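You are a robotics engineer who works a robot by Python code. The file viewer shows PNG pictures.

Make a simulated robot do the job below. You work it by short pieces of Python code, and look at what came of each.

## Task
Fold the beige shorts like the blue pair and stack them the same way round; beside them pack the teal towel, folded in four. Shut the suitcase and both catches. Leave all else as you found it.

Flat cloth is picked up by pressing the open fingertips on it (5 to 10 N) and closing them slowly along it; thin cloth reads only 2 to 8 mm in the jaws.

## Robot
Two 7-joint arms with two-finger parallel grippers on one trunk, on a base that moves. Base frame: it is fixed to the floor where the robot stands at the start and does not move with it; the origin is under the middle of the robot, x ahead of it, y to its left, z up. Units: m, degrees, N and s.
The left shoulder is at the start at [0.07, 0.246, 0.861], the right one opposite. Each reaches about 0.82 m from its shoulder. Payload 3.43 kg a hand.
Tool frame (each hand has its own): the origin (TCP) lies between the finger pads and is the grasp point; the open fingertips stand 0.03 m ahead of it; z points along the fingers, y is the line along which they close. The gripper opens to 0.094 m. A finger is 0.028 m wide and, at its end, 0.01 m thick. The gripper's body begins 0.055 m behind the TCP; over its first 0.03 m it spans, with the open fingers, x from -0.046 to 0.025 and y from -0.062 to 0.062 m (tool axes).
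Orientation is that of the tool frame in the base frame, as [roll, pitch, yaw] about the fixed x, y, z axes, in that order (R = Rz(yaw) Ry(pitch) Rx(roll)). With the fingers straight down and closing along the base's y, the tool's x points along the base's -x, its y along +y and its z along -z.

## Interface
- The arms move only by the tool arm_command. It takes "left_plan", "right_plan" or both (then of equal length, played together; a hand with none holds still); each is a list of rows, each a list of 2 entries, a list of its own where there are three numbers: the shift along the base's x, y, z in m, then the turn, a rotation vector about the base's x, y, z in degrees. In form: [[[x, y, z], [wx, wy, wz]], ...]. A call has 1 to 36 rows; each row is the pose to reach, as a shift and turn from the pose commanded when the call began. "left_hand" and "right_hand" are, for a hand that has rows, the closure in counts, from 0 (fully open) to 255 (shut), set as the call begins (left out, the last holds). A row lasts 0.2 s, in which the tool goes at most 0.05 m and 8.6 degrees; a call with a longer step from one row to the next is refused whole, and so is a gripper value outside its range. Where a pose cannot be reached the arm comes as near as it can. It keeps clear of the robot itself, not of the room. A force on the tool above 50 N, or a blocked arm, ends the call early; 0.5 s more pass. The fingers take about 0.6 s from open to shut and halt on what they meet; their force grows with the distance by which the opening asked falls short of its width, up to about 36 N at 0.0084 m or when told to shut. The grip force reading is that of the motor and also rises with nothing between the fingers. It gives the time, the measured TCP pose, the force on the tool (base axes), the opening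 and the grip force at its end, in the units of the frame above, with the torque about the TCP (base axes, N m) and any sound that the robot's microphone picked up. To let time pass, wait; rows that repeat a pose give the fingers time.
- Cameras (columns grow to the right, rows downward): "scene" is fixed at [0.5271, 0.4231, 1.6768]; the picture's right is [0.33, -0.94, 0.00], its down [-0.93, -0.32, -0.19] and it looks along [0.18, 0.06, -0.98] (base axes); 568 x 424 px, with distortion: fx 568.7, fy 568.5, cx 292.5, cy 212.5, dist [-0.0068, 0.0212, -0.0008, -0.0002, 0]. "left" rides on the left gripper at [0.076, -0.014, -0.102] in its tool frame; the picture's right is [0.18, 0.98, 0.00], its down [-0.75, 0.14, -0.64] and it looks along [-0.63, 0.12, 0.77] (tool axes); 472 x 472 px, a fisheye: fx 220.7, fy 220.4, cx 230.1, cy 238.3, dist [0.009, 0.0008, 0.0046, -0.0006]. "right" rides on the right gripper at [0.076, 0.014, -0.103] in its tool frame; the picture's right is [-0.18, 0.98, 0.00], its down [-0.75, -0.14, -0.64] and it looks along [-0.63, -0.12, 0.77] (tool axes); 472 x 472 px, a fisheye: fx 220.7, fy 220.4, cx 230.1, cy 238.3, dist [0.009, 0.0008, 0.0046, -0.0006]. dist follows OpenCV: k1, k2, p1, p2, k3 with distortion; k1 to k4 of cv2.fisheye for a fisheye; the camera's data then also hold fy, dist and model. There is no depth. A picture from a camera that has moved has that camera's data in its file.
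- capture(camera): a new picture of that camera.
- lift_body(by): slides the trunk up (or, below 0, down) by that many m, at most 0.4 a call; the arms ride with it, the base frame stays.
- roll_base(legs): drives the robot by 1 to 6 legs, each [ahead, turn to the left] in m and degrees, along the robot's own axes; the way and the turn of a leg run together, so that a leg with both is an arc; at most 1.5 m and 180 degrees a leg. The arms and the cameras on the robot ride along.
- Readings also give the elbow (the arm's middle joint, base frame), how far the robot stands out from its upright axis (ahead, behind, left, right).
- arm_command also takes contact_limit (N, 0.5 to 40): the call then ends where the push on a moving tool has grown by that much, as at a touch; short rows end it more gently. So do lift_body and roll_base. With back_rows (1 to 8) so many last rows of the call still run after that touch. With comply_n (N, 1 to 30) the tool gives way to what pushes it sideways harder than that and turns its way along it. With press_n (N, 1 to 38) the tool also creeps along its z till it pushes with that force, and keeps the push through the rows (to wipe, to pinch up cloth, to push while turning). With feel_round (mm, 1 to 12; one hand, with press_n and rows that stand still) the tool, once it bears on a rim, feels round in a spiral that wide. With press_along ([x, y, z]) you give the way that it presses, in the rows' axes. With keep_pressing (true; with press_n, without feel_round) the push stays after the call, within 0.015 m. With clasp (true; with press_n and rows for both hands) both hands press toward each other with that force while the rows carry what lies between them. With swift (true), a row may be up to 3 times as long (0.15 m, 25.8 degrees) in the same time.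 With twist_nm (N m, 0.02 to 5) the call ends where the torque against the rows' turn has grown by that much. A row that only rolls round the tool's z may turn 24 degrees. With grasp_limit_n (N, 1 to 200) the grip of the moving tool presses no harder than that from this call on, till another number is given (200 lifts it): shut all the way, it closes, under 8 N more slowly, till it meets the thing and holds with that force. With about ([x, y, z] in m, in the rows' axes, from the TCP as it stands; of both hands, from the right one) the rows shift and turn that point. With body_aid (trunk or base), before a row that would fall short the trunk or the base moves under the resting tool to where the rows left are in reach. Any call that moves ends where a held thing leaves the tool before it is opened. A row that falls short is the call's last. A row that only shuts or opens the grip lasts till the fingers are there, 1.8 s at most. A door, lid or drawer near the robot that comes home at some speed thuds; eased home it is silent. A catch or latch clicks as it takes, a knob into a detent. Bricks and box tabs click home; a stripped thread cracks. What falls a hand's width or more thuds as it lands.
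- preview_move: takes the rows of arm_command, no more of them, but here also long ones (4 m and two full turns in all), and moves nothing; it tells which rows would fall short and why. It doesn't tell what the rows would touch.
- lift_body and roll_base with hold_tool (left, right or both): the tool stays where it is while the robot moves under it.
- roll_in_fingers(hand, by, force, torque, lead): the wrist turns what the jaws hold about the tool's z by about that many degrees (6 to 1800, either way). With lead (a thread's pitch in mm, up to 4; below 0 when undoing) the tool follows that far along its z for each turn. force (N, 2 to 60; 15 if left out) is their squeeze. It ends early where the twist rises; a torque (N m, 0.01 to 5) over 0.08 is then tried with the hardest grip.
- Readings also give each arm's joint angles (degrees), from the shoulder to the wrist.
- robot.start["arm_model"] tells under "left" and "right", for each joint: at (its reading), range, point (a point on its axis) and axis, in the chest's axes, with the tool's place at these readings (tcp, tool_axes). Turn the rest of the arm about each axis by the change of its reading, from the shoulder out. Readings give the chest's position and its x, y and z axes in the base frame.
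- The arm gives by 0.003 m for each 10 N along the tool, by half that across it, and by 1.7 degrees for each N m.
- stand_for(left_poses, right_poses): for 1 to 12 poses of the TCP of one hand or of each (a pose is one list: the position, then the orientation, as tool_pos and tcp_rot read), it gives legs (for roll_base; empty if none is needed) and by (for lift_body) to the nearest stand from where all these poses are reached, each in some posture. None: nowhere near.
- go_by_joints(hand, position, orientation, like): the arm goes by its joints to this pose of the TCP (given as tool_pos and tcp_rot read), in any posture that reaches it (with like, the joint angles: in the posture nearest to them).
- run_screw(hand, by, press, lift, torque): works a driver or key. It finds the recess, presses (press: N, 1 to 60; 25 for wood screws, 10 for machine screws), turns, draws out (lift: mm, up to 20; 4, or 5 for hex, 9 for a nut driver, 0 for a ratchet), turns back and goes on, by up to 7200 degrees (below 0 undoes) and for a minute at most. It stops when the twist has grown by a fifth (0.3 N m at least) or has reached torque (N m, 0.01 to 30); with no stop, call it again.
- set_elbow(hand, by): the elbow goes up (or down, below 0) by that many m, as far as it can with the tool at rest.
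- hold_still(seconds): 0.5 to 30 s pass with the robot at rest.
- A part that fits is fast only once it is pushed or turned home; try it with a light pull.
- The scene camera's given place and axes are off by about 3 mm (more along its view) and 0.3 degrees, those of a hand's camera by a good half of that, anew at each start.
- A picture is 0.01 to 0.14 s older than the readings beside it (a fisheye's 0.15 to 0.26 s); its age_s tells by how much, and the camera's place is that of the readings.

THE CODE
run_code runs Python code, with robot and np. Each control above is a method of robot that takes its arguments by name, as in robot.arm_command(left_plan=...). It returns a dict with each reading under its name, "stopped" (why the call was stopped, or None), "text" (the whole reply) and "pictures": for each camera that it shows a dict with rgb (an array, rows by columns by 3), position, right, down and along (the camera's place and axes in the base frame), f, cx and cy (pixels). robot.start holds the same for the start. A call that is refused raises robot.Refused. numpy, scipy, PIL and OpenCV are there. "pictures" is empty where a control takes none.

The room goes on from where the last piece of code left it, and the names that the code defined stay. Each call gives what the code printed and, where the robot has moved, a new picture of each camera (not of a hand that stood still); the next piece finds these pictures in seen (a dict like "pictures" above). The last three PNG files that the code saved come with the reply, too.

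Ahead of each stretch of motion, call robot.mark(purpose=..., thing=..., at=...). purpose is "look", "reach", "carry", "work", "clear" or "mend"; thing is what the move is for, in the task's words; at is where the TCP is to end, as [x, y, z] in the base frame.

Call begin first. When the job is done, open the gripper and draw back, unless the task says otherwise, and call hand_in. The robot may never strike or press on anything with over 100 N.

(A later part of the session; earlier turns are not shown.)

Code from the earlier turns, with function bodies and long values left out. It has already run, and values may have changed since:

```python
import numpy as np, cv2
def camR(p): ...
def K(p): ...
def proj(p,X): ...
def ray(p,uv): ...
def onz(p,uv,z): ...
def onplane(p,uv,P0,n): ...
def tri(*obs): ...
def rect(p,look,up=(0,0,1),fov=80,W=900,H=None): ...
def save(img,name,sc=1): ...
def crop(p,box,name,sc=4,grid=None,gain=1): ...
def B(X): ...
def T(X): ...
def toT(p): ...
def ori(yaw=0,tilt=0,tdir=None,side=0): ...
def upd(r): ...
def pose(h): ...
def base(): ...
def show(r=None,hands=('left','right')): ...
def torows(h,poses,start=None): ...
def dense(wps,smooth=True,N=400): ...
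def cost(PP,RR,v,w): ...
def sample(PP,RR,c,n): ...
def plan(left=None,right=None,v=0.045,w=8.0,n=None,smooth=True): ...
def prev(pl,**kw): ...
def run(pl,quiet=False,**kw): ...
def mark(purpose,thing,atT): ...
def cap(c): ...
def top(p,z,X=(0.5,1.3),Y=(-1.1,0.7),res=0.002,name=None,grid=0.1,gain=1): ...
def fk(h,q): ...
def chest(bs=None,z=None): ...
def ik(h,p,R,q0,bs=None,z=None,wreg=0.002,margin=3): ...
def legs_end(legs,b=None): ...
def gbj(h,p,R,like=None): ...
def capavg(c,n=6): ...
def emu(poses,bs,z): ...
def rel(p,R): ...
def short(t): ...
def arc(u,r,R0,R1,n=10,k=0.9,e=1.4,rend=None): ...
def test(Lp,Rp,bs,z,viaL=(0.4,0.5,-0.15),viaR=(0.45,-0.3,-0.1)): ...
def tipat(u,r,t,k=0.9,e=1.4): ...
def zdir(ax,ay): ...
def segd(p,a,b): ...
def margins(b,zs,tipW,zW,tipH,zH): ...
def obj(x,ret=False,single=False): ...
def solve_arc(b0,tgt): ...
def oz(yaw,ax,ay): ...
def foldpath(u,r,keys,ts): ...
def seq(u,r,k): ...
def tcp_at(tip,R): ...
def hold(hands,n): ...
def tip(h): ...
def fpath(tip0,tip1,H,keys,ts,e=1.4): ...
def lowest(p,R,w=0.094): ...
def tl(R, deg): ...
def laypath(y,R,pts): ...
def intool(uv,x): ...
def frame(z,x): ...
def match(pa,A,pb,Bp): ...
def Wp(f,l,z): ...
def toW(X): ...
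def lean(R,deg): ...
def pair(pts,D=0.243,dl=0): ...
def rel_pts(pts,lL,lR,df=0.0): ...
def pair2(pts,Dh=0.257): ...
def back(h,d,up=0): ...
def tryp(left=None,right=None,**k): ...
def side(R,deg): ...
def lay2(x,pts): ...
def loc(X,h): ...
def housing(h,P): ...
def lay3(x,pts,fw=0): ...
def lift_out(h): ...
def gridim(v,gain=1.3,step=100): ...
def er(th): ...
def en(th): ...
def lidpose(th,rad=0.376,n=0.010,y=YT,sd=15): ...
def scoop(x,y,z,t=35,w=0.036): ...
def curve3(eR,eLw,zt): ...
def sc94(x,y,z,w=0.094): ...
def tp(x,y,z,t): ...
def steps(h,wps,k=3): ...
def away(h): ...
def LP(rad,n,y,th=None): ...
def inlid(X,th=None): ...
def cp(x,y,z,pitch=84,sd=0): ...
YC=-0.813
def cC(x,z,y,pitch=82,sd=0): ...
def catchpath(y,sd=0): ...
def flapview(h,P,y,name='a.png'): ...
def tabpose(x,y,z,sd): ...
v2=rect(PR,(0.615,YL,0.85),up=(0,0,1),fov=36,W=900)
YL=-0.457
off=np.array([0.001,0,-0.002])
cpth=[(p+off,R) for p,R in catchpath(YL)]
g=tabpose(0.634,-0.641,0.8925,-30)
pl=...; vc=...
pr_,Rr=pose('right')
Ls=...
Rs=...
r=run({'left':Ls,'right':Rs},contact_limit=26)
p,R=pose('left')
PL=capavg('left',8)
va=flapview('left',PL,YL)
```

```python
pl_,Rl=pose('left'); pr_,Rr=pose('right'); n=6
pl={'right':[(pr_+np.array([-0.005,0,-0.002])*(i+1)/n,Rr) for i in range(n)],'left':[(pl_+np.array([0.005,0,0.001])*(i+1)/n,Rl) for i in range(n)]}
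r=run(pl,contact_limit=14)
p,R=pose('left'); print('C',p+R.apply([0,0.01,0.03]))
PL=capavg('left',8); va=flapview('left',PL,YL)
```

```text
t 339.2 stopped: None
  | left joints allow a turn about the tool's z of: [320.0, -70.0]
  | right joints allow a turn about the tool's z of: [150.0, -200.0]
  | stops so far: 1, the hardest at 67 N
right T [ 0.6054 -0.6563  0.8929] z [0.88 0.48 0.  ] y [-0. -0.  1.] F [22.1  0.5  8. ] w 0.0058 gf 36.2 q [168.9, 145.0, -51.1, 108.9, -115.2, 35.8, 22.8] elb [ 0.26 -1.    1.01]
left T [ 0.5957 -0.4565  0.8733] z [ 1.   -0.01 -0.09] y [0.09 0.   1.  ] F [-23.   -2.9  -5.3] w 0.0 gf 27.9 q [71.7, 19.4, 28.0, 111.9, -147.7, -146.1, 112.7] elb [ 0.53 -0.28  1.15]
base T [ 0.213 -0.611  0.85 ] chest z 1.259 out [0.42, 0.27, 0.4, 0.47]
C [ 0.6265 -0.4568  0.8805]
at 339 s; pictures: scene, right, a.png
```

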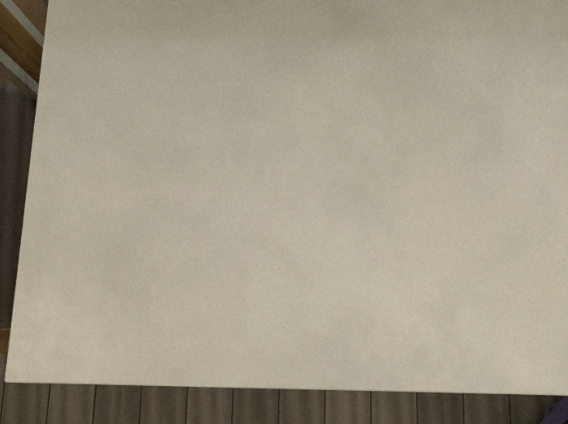

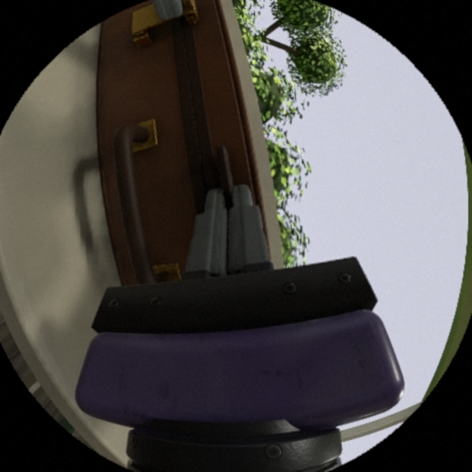

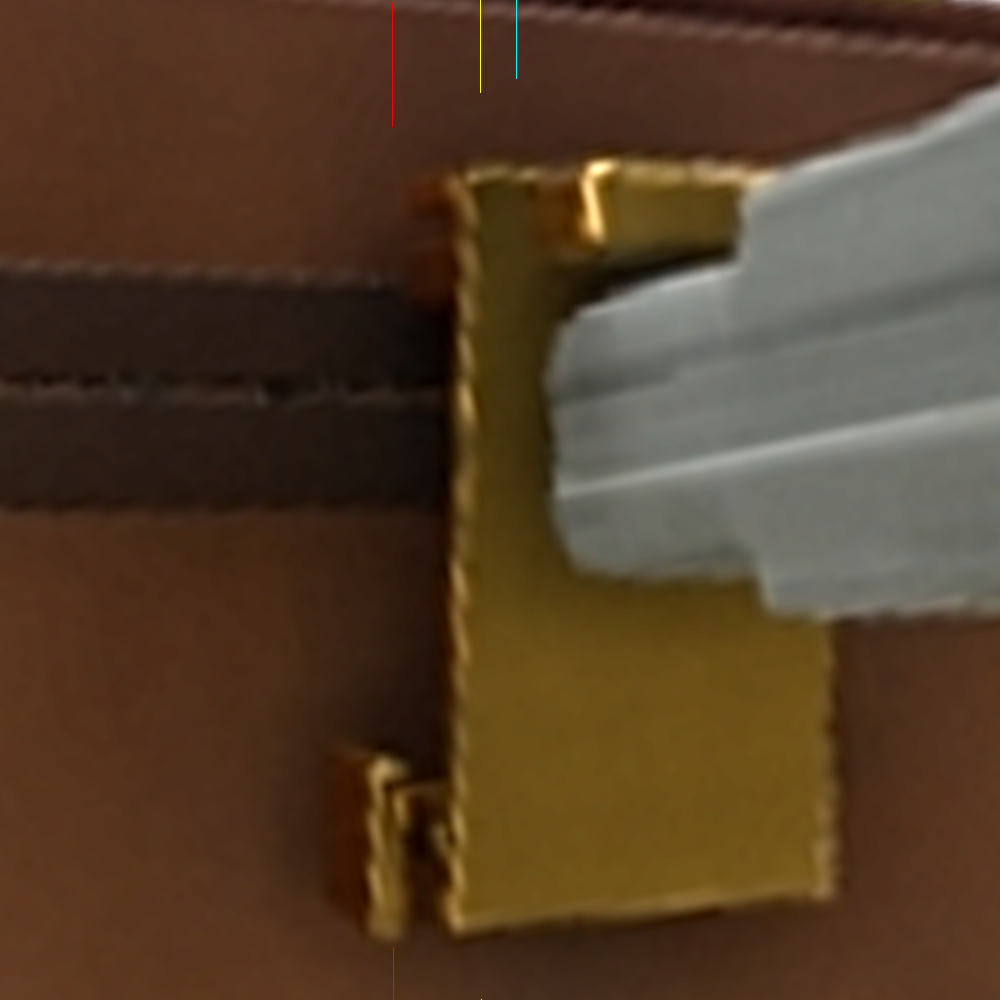

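```python
pl_,Rl=pose('left'); pr_,Rr=pose('right')
Rs=[(pr_+np.array([0,0,dz]),Rr) for dz in(-0.002,-0.004,-0.005,-0.005,-0.005,-0.005,-0.005)]
Ls=[(pl_+np.array([dx,0,dz]),Rl) for dx,dz in[(0,0),(0,0),(0.001,0.0003),(0.002,0.0006),(0.003,0.001),(0.004,0.001),(0.005,0.001)]]
pl={'left':Ls,'right':Rs}
rr=prev(pl)
r=run(pl,contact_limit=18)
p,R=pose('left'); print('C',p+R.apply([0,0.01,0.03]))
PL=capavg('left',8); va=flapview('left',PL,YL)
```

```text
every row is in reach
t 340.9 stopped: None
  | left joints allow a turn about the tool's z of: [320.0, -70.0]
  | right joints allow a turn about the tool's z of: [140.0, -200.0]
  | heard: click
  | stops so far: 1, the hardest at 67 N
left T [ 0.5976 -0.4565  0.8741] z [ 1.   -0.01 -0.1 ] y [0.1 0.  1. ] F [-27.   -2.2  -7. ] w 0.0 gf 27.7 q [72.6, 18.9, 27.5, 112.0, -147.6, -144.9, 112.4] elb [ 0.54 -0.28  1.15]
right T [ 0.6054 -0.6563  0.8928] z [0.87 0.48 0.01] y [-0.01 -0.    1.  ] F [22.4 -1.4 19.9] w 0.0058 gf 35.6 q [169.5, 144.9, -51.5, 108.3, -116.0, 36.2, 23.7] elb [ 0.26 -1.    1.01]
base T [ 0.213 -0.611  0.85 ] chest z 1.259 out [0.42, 0.27, 0.4, 0.47]
C [ 0.6285 -0.4569  0.8811]
at 341 s; pictures: scene, a.png
```

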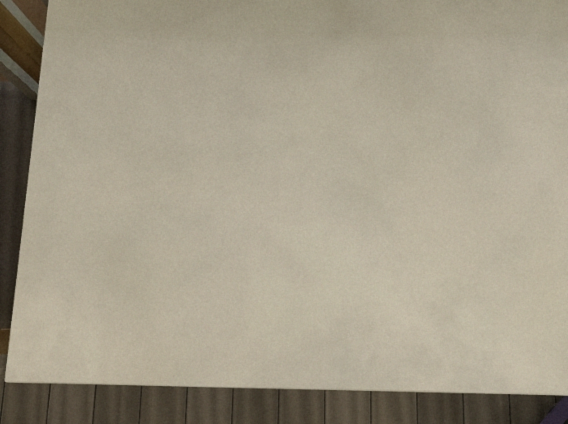

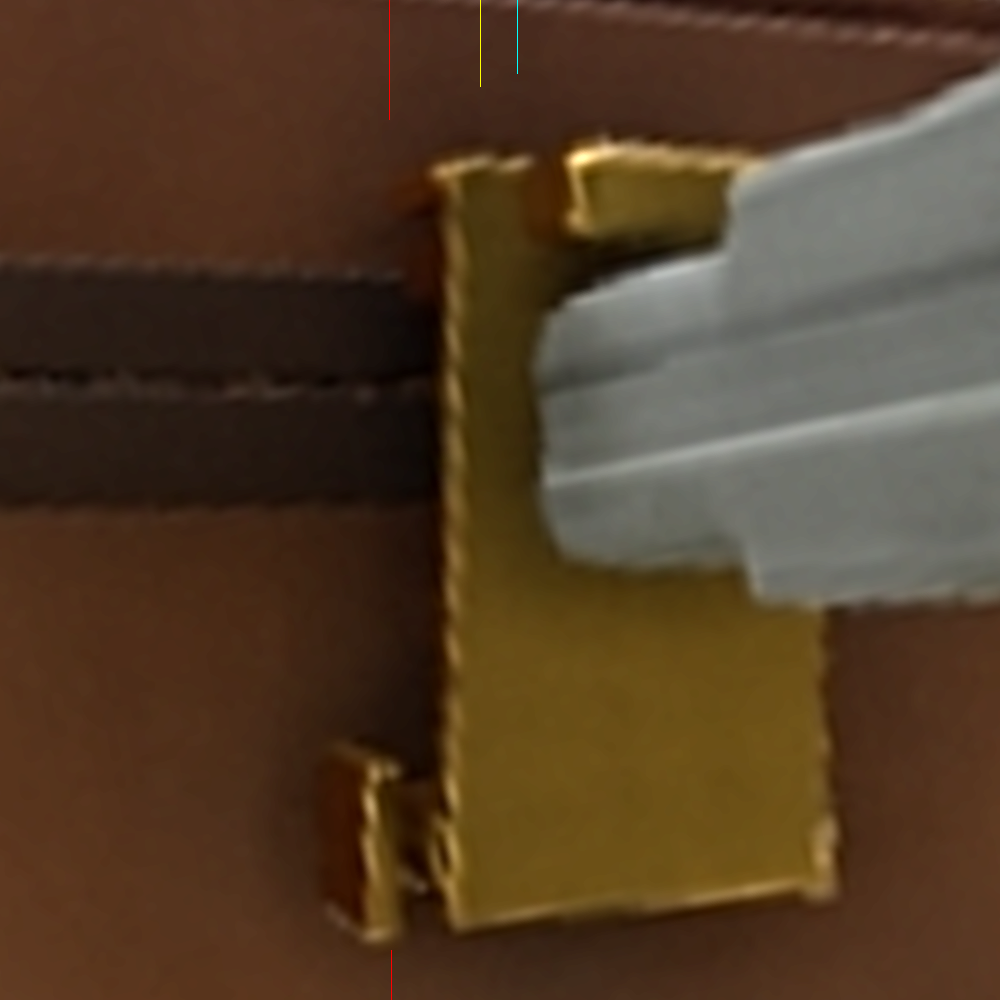

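```python
pl_,Rl=pose('left'); pr_,Rr=pose('right')
mark('clear','suitcase',pl_+[-0.12,0,0.02])
r=run({'left':[(pl_+[-0.007,0,-0.001],Rl),(pl_+[-0.016,0,-0.002],Rl),(pl_+[-0.045,0,-0.002],Rl)],
       'right':[(pr_+[0.004,0,0.004],Rr),(pr_+[0.008,0,0.009],Rr),(pr_+[0.008,0,0.0095],Rr)]})
pl_,Rl=pose('left'); pr_,Rr=pose('right')
zr=Rr.as_matrix()[:,2]
pl=plan(left=[(np.array([0.50,-0.45,0.885]),tl(ori(-90,3),82)),(np.array([0.47,-0.44,0.90]),tl(ori(-90,5),78))],
        right=[(pr_-zr*0.03,Rr),(np.array([0.53,-0.74,0.895]),tl(ori(-90,-18),86)),(np.array([0.50,-0.80,0.885]),tl(ori(-90,-6),80))],v=0.035,w=7)
print(len(pl['left'])); rr=prev(pl)
```

```text
t 342.1 stopped: None
  | left joints allow a turn about the tool's z of: [300.0, -70.0]
  | right joints allow a turn about the tool's z of: [150.0, -200.0]
  | stops so far: 1, the hardest at 67 N
left T [ 0.5663 -0.4566  0.8738] z [ 1.   -0.   -0.09] y [ 0.09 -0.    1.  ] F [ 0.9 -3.1 -2.7] w 0.0 gf 27.6 q [66.1, 23.2, 30.9, 113.8, -148.4, -153.6, 113.6] elb [ 0.52 -0.26  1.13]
right T [ 0.6056 -0.6564  0.893 ] z [0.87 0.49 0.  ] y [ 0. -0.  1.] F [ 3.3 -1.8  2.4] w 0.0058 gf 36.7 q [169.1, 144.5, -51.3, 109.2, -114.8, 35.3, 23.1] elb [ 0.26 -1.01  1.01]
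base T [ 0.213 -0.611  0.75 ] chest z 1.259 out [0.43, 0.27, 0.42, 0.47]
6
every row is in reach
at 342 s; pictures: scene, left
```

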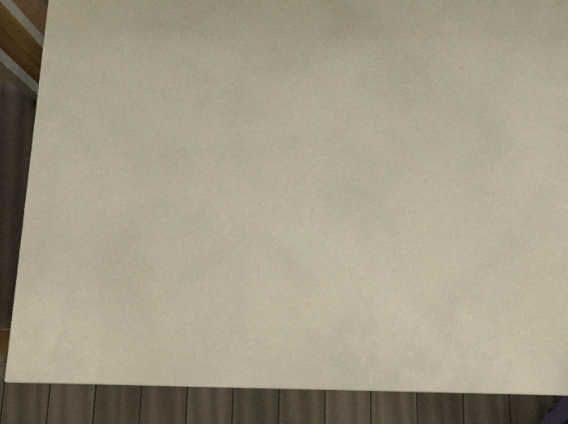

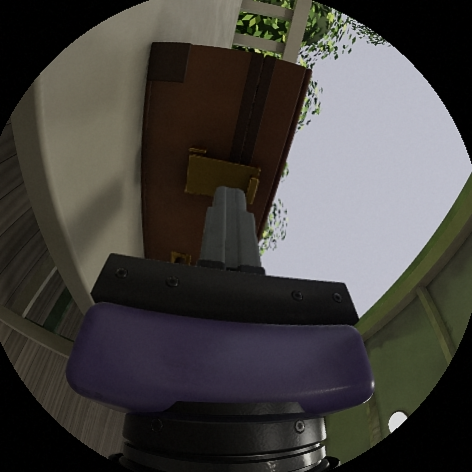

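```python
mark('clear','suitcase',(0.50,-0.80,0.885))
pl=plan(left=[(np.array([0.51,-0.452,0.882]),tl(ori(-90,2),83))],right=[(pr_-zr*0.07,Rr)],v=0.025,w=7)
r=run(pl,left_hand=0,right_hand=175,quiet=True); print(r['stopped'])
pl=plan(left=[(np.array([0.47,-0.44,0.895]),tl(ori(-90,5),78))],right=[(np.array([0.52,-0.745,0.89]),tl(ori(-90,-18),86)),(np.array([0.495,-0.80,0.88]),tl(ori(-90,-6),80))],v=0.035,w=7)
rr=prev(pl)
r=run(pl,right_hand=0)
PL=capavg('left',6); PR=capavg('right',6)
va=rect(PL,(0.63,-0.46,0.86),up=(0,0,1),fov=60,W=1100,H=700); va['rgb']=np.clip(va['rgb']*1.7,0,255).astype(np.uint8); save(va,'a.png')
vc=rect(PR,(0.63,-0.74,0.86),up=(0,0,1),fov=85,W=1300,H=700); vc['rgb']=np.clip(vc['rgb']*1.8,0,255).astype(np.uint8); save(vc,'c.png')
```

```text
None
every row is in reach
t 344.8 stopped: None
  | left joints allow a turn about the tool's z of: [280.0, -60.0]
  | right joints allow a turn about the tool's z of: [170.0, -190.0]
  | stops so far: 1, the hardest at 67 N
left T [ 0.4707 -0.44    0.8945] z [ 0.97 -0.09 -0.21] y [0.21 0.   0.98] F [ 0.5 -2.9 -2.6] w 0.094 gf 0.0 q [60.5, 32.1, 26.2, 127.7, -154.6, -163.3, 114.2] elb [ 0.48 -0.22  1.11]
right T [ 0.4958 -0.7996  0.8797] z [ 0.98  0.11 -0.17] y [0.17 0.   0.99] F [ 3.2 -0.7  0.2] w 0.094 gf 0.1 q [139.0, 129.9, -40.8, 123.5, -114.7, 64.1, 10.6] elb [ 0.17 -1.07  1.09]
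base T [ 0.213 -0.611  0.85 ] chest z 1.2589 out [0.36, 0.27, 0.46, 0.53]
at 345 s; pictures: scene, right, left, a.png, c.png
```

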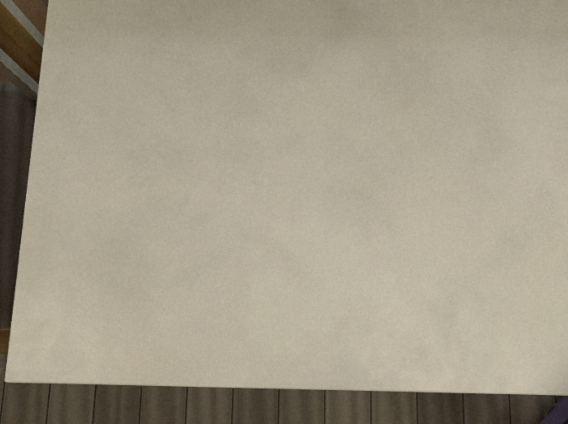

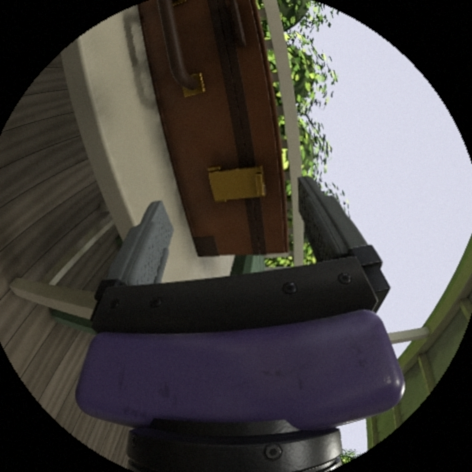

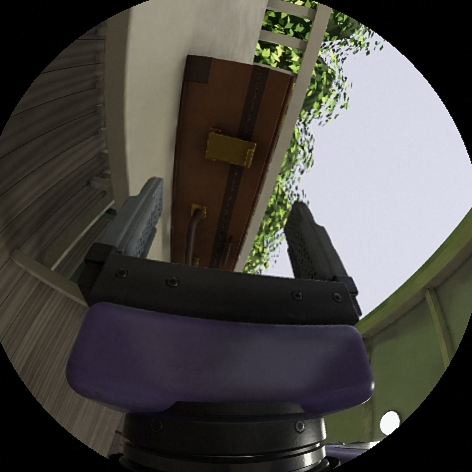

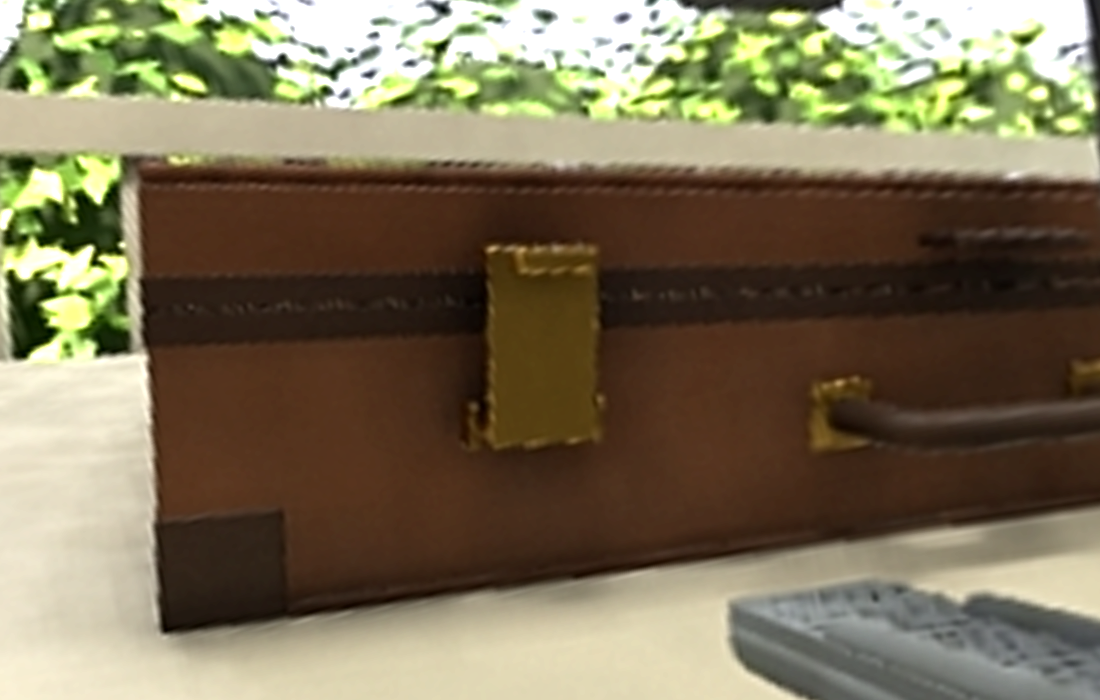

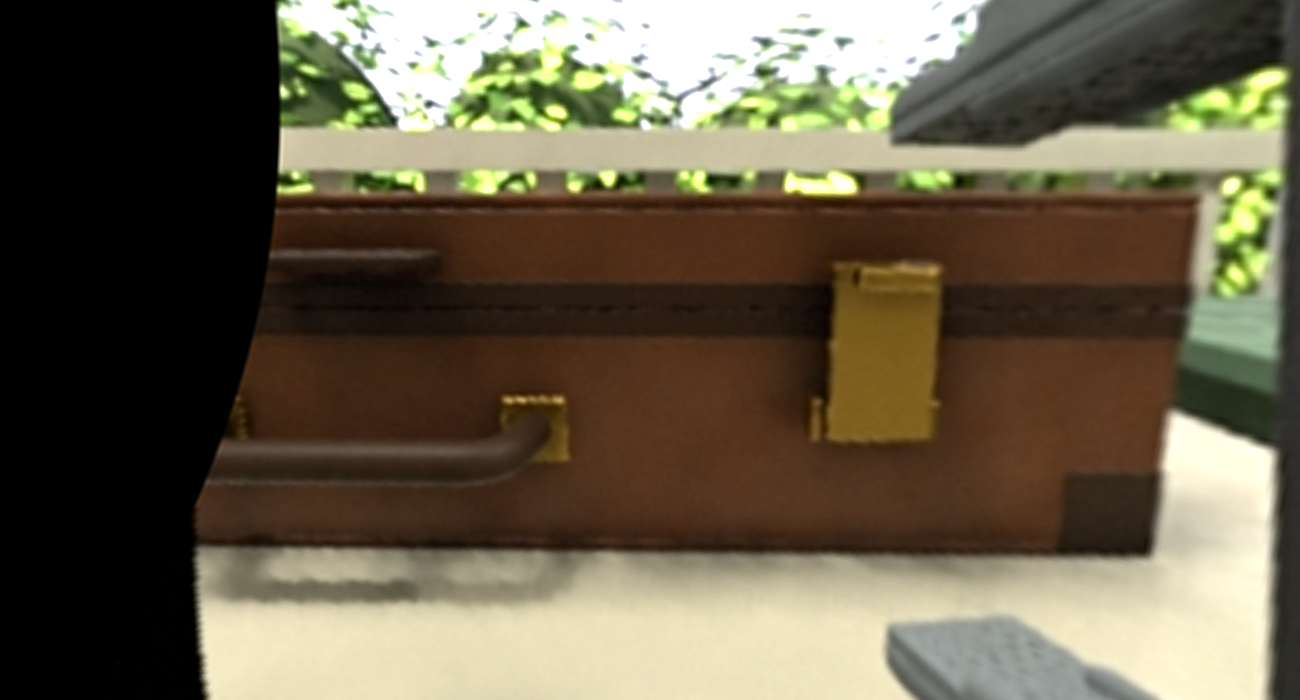

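```python
a=onz(va,(163,631),0.781); b=onz(vc,(1152,553),0.781)
print(a.round(3),b.round(3),'yaw',np.degrees(np.arctan2(a[0]-b[0],a[1]-b[1])).round(1),'mid',((a+b)/2).round(3))
v1=flapview('left',PL,YL,'a.png'); v2=flapview('right',PR,YC,'b.png')
S=cap('scene'); save(np.hstack([robot.start['pictures']['scene']['rgb'],S['rgb']]),'c.png')
```

```text
[ 0.656 -0.351  0.781] [ 0.63  -0.929  0.781] yaw 2.7 mid [ 0.643 -0.64   0.781]
at 345 s; pictures: a.png, b.png, c.png
```

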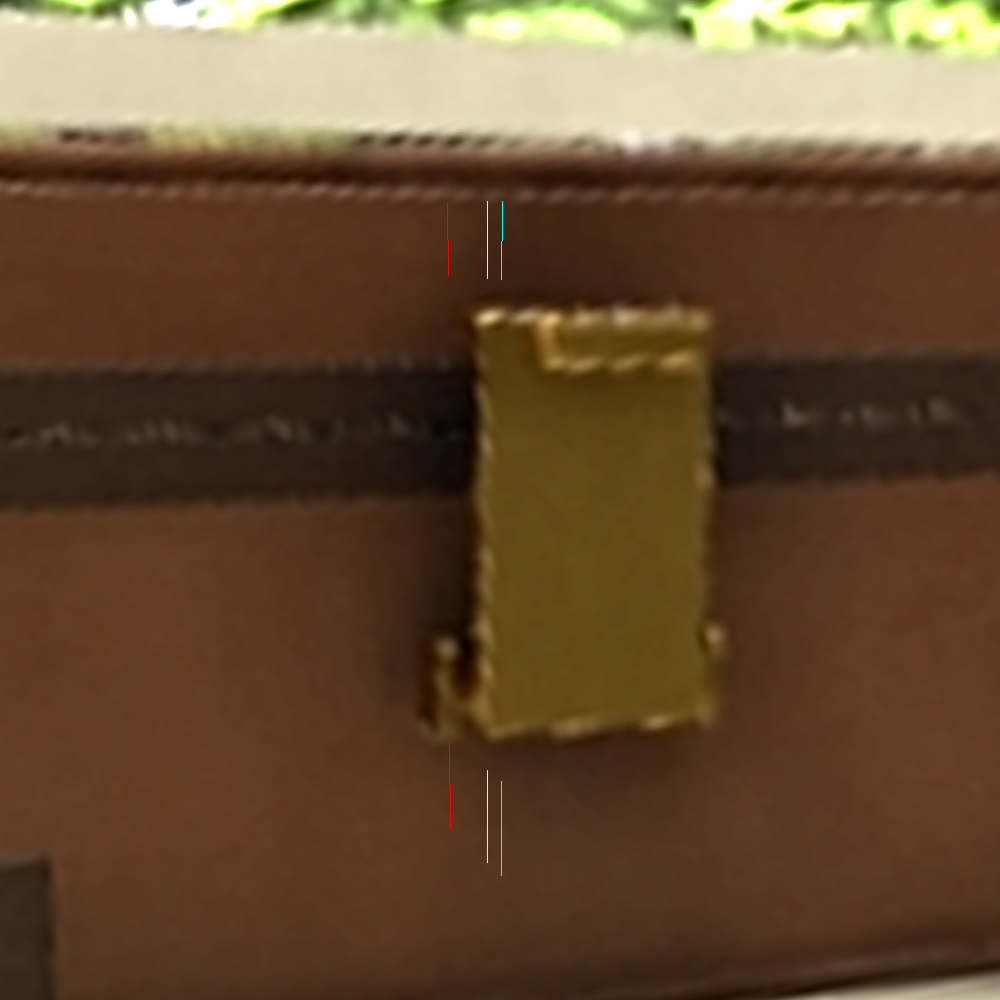

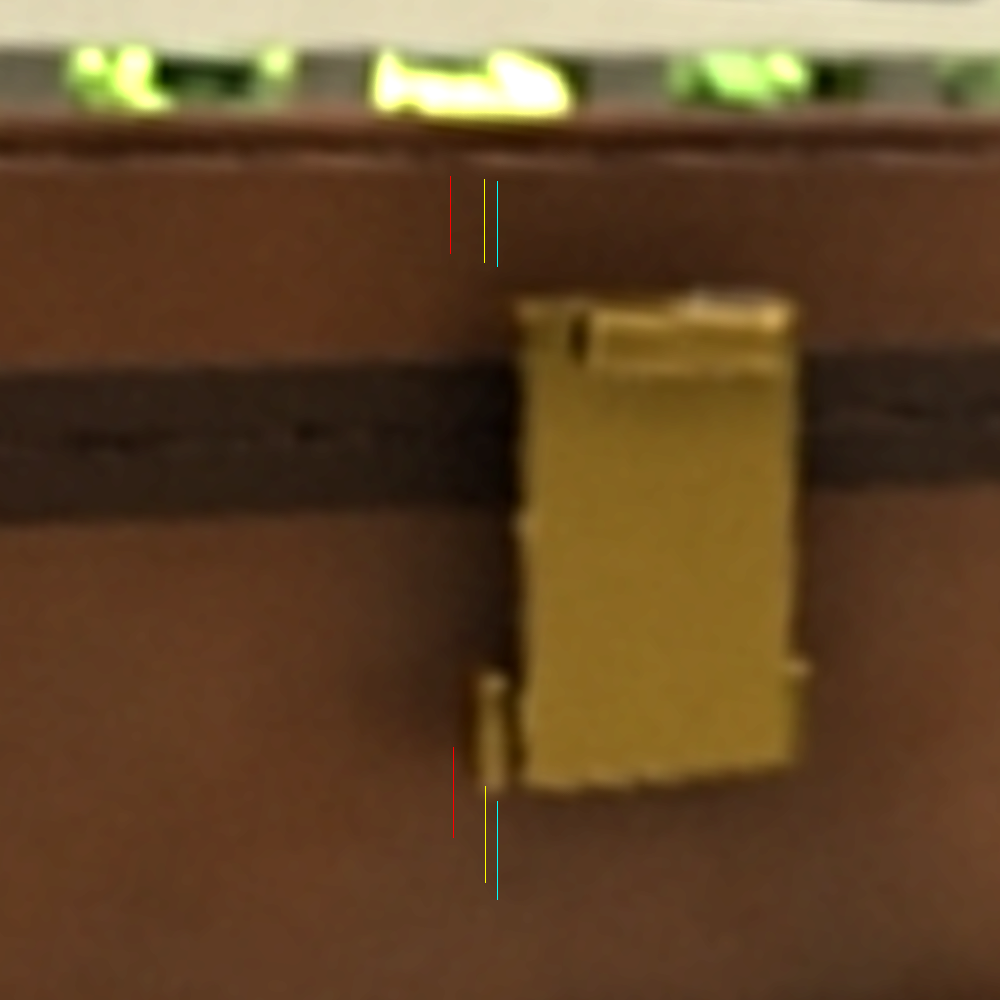

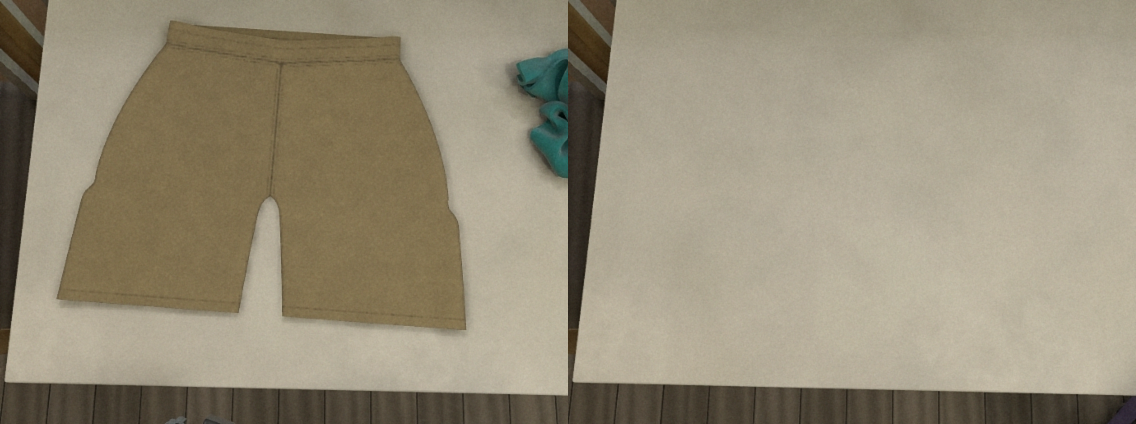

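Request:
hand_in()

```text
Handed in.
```

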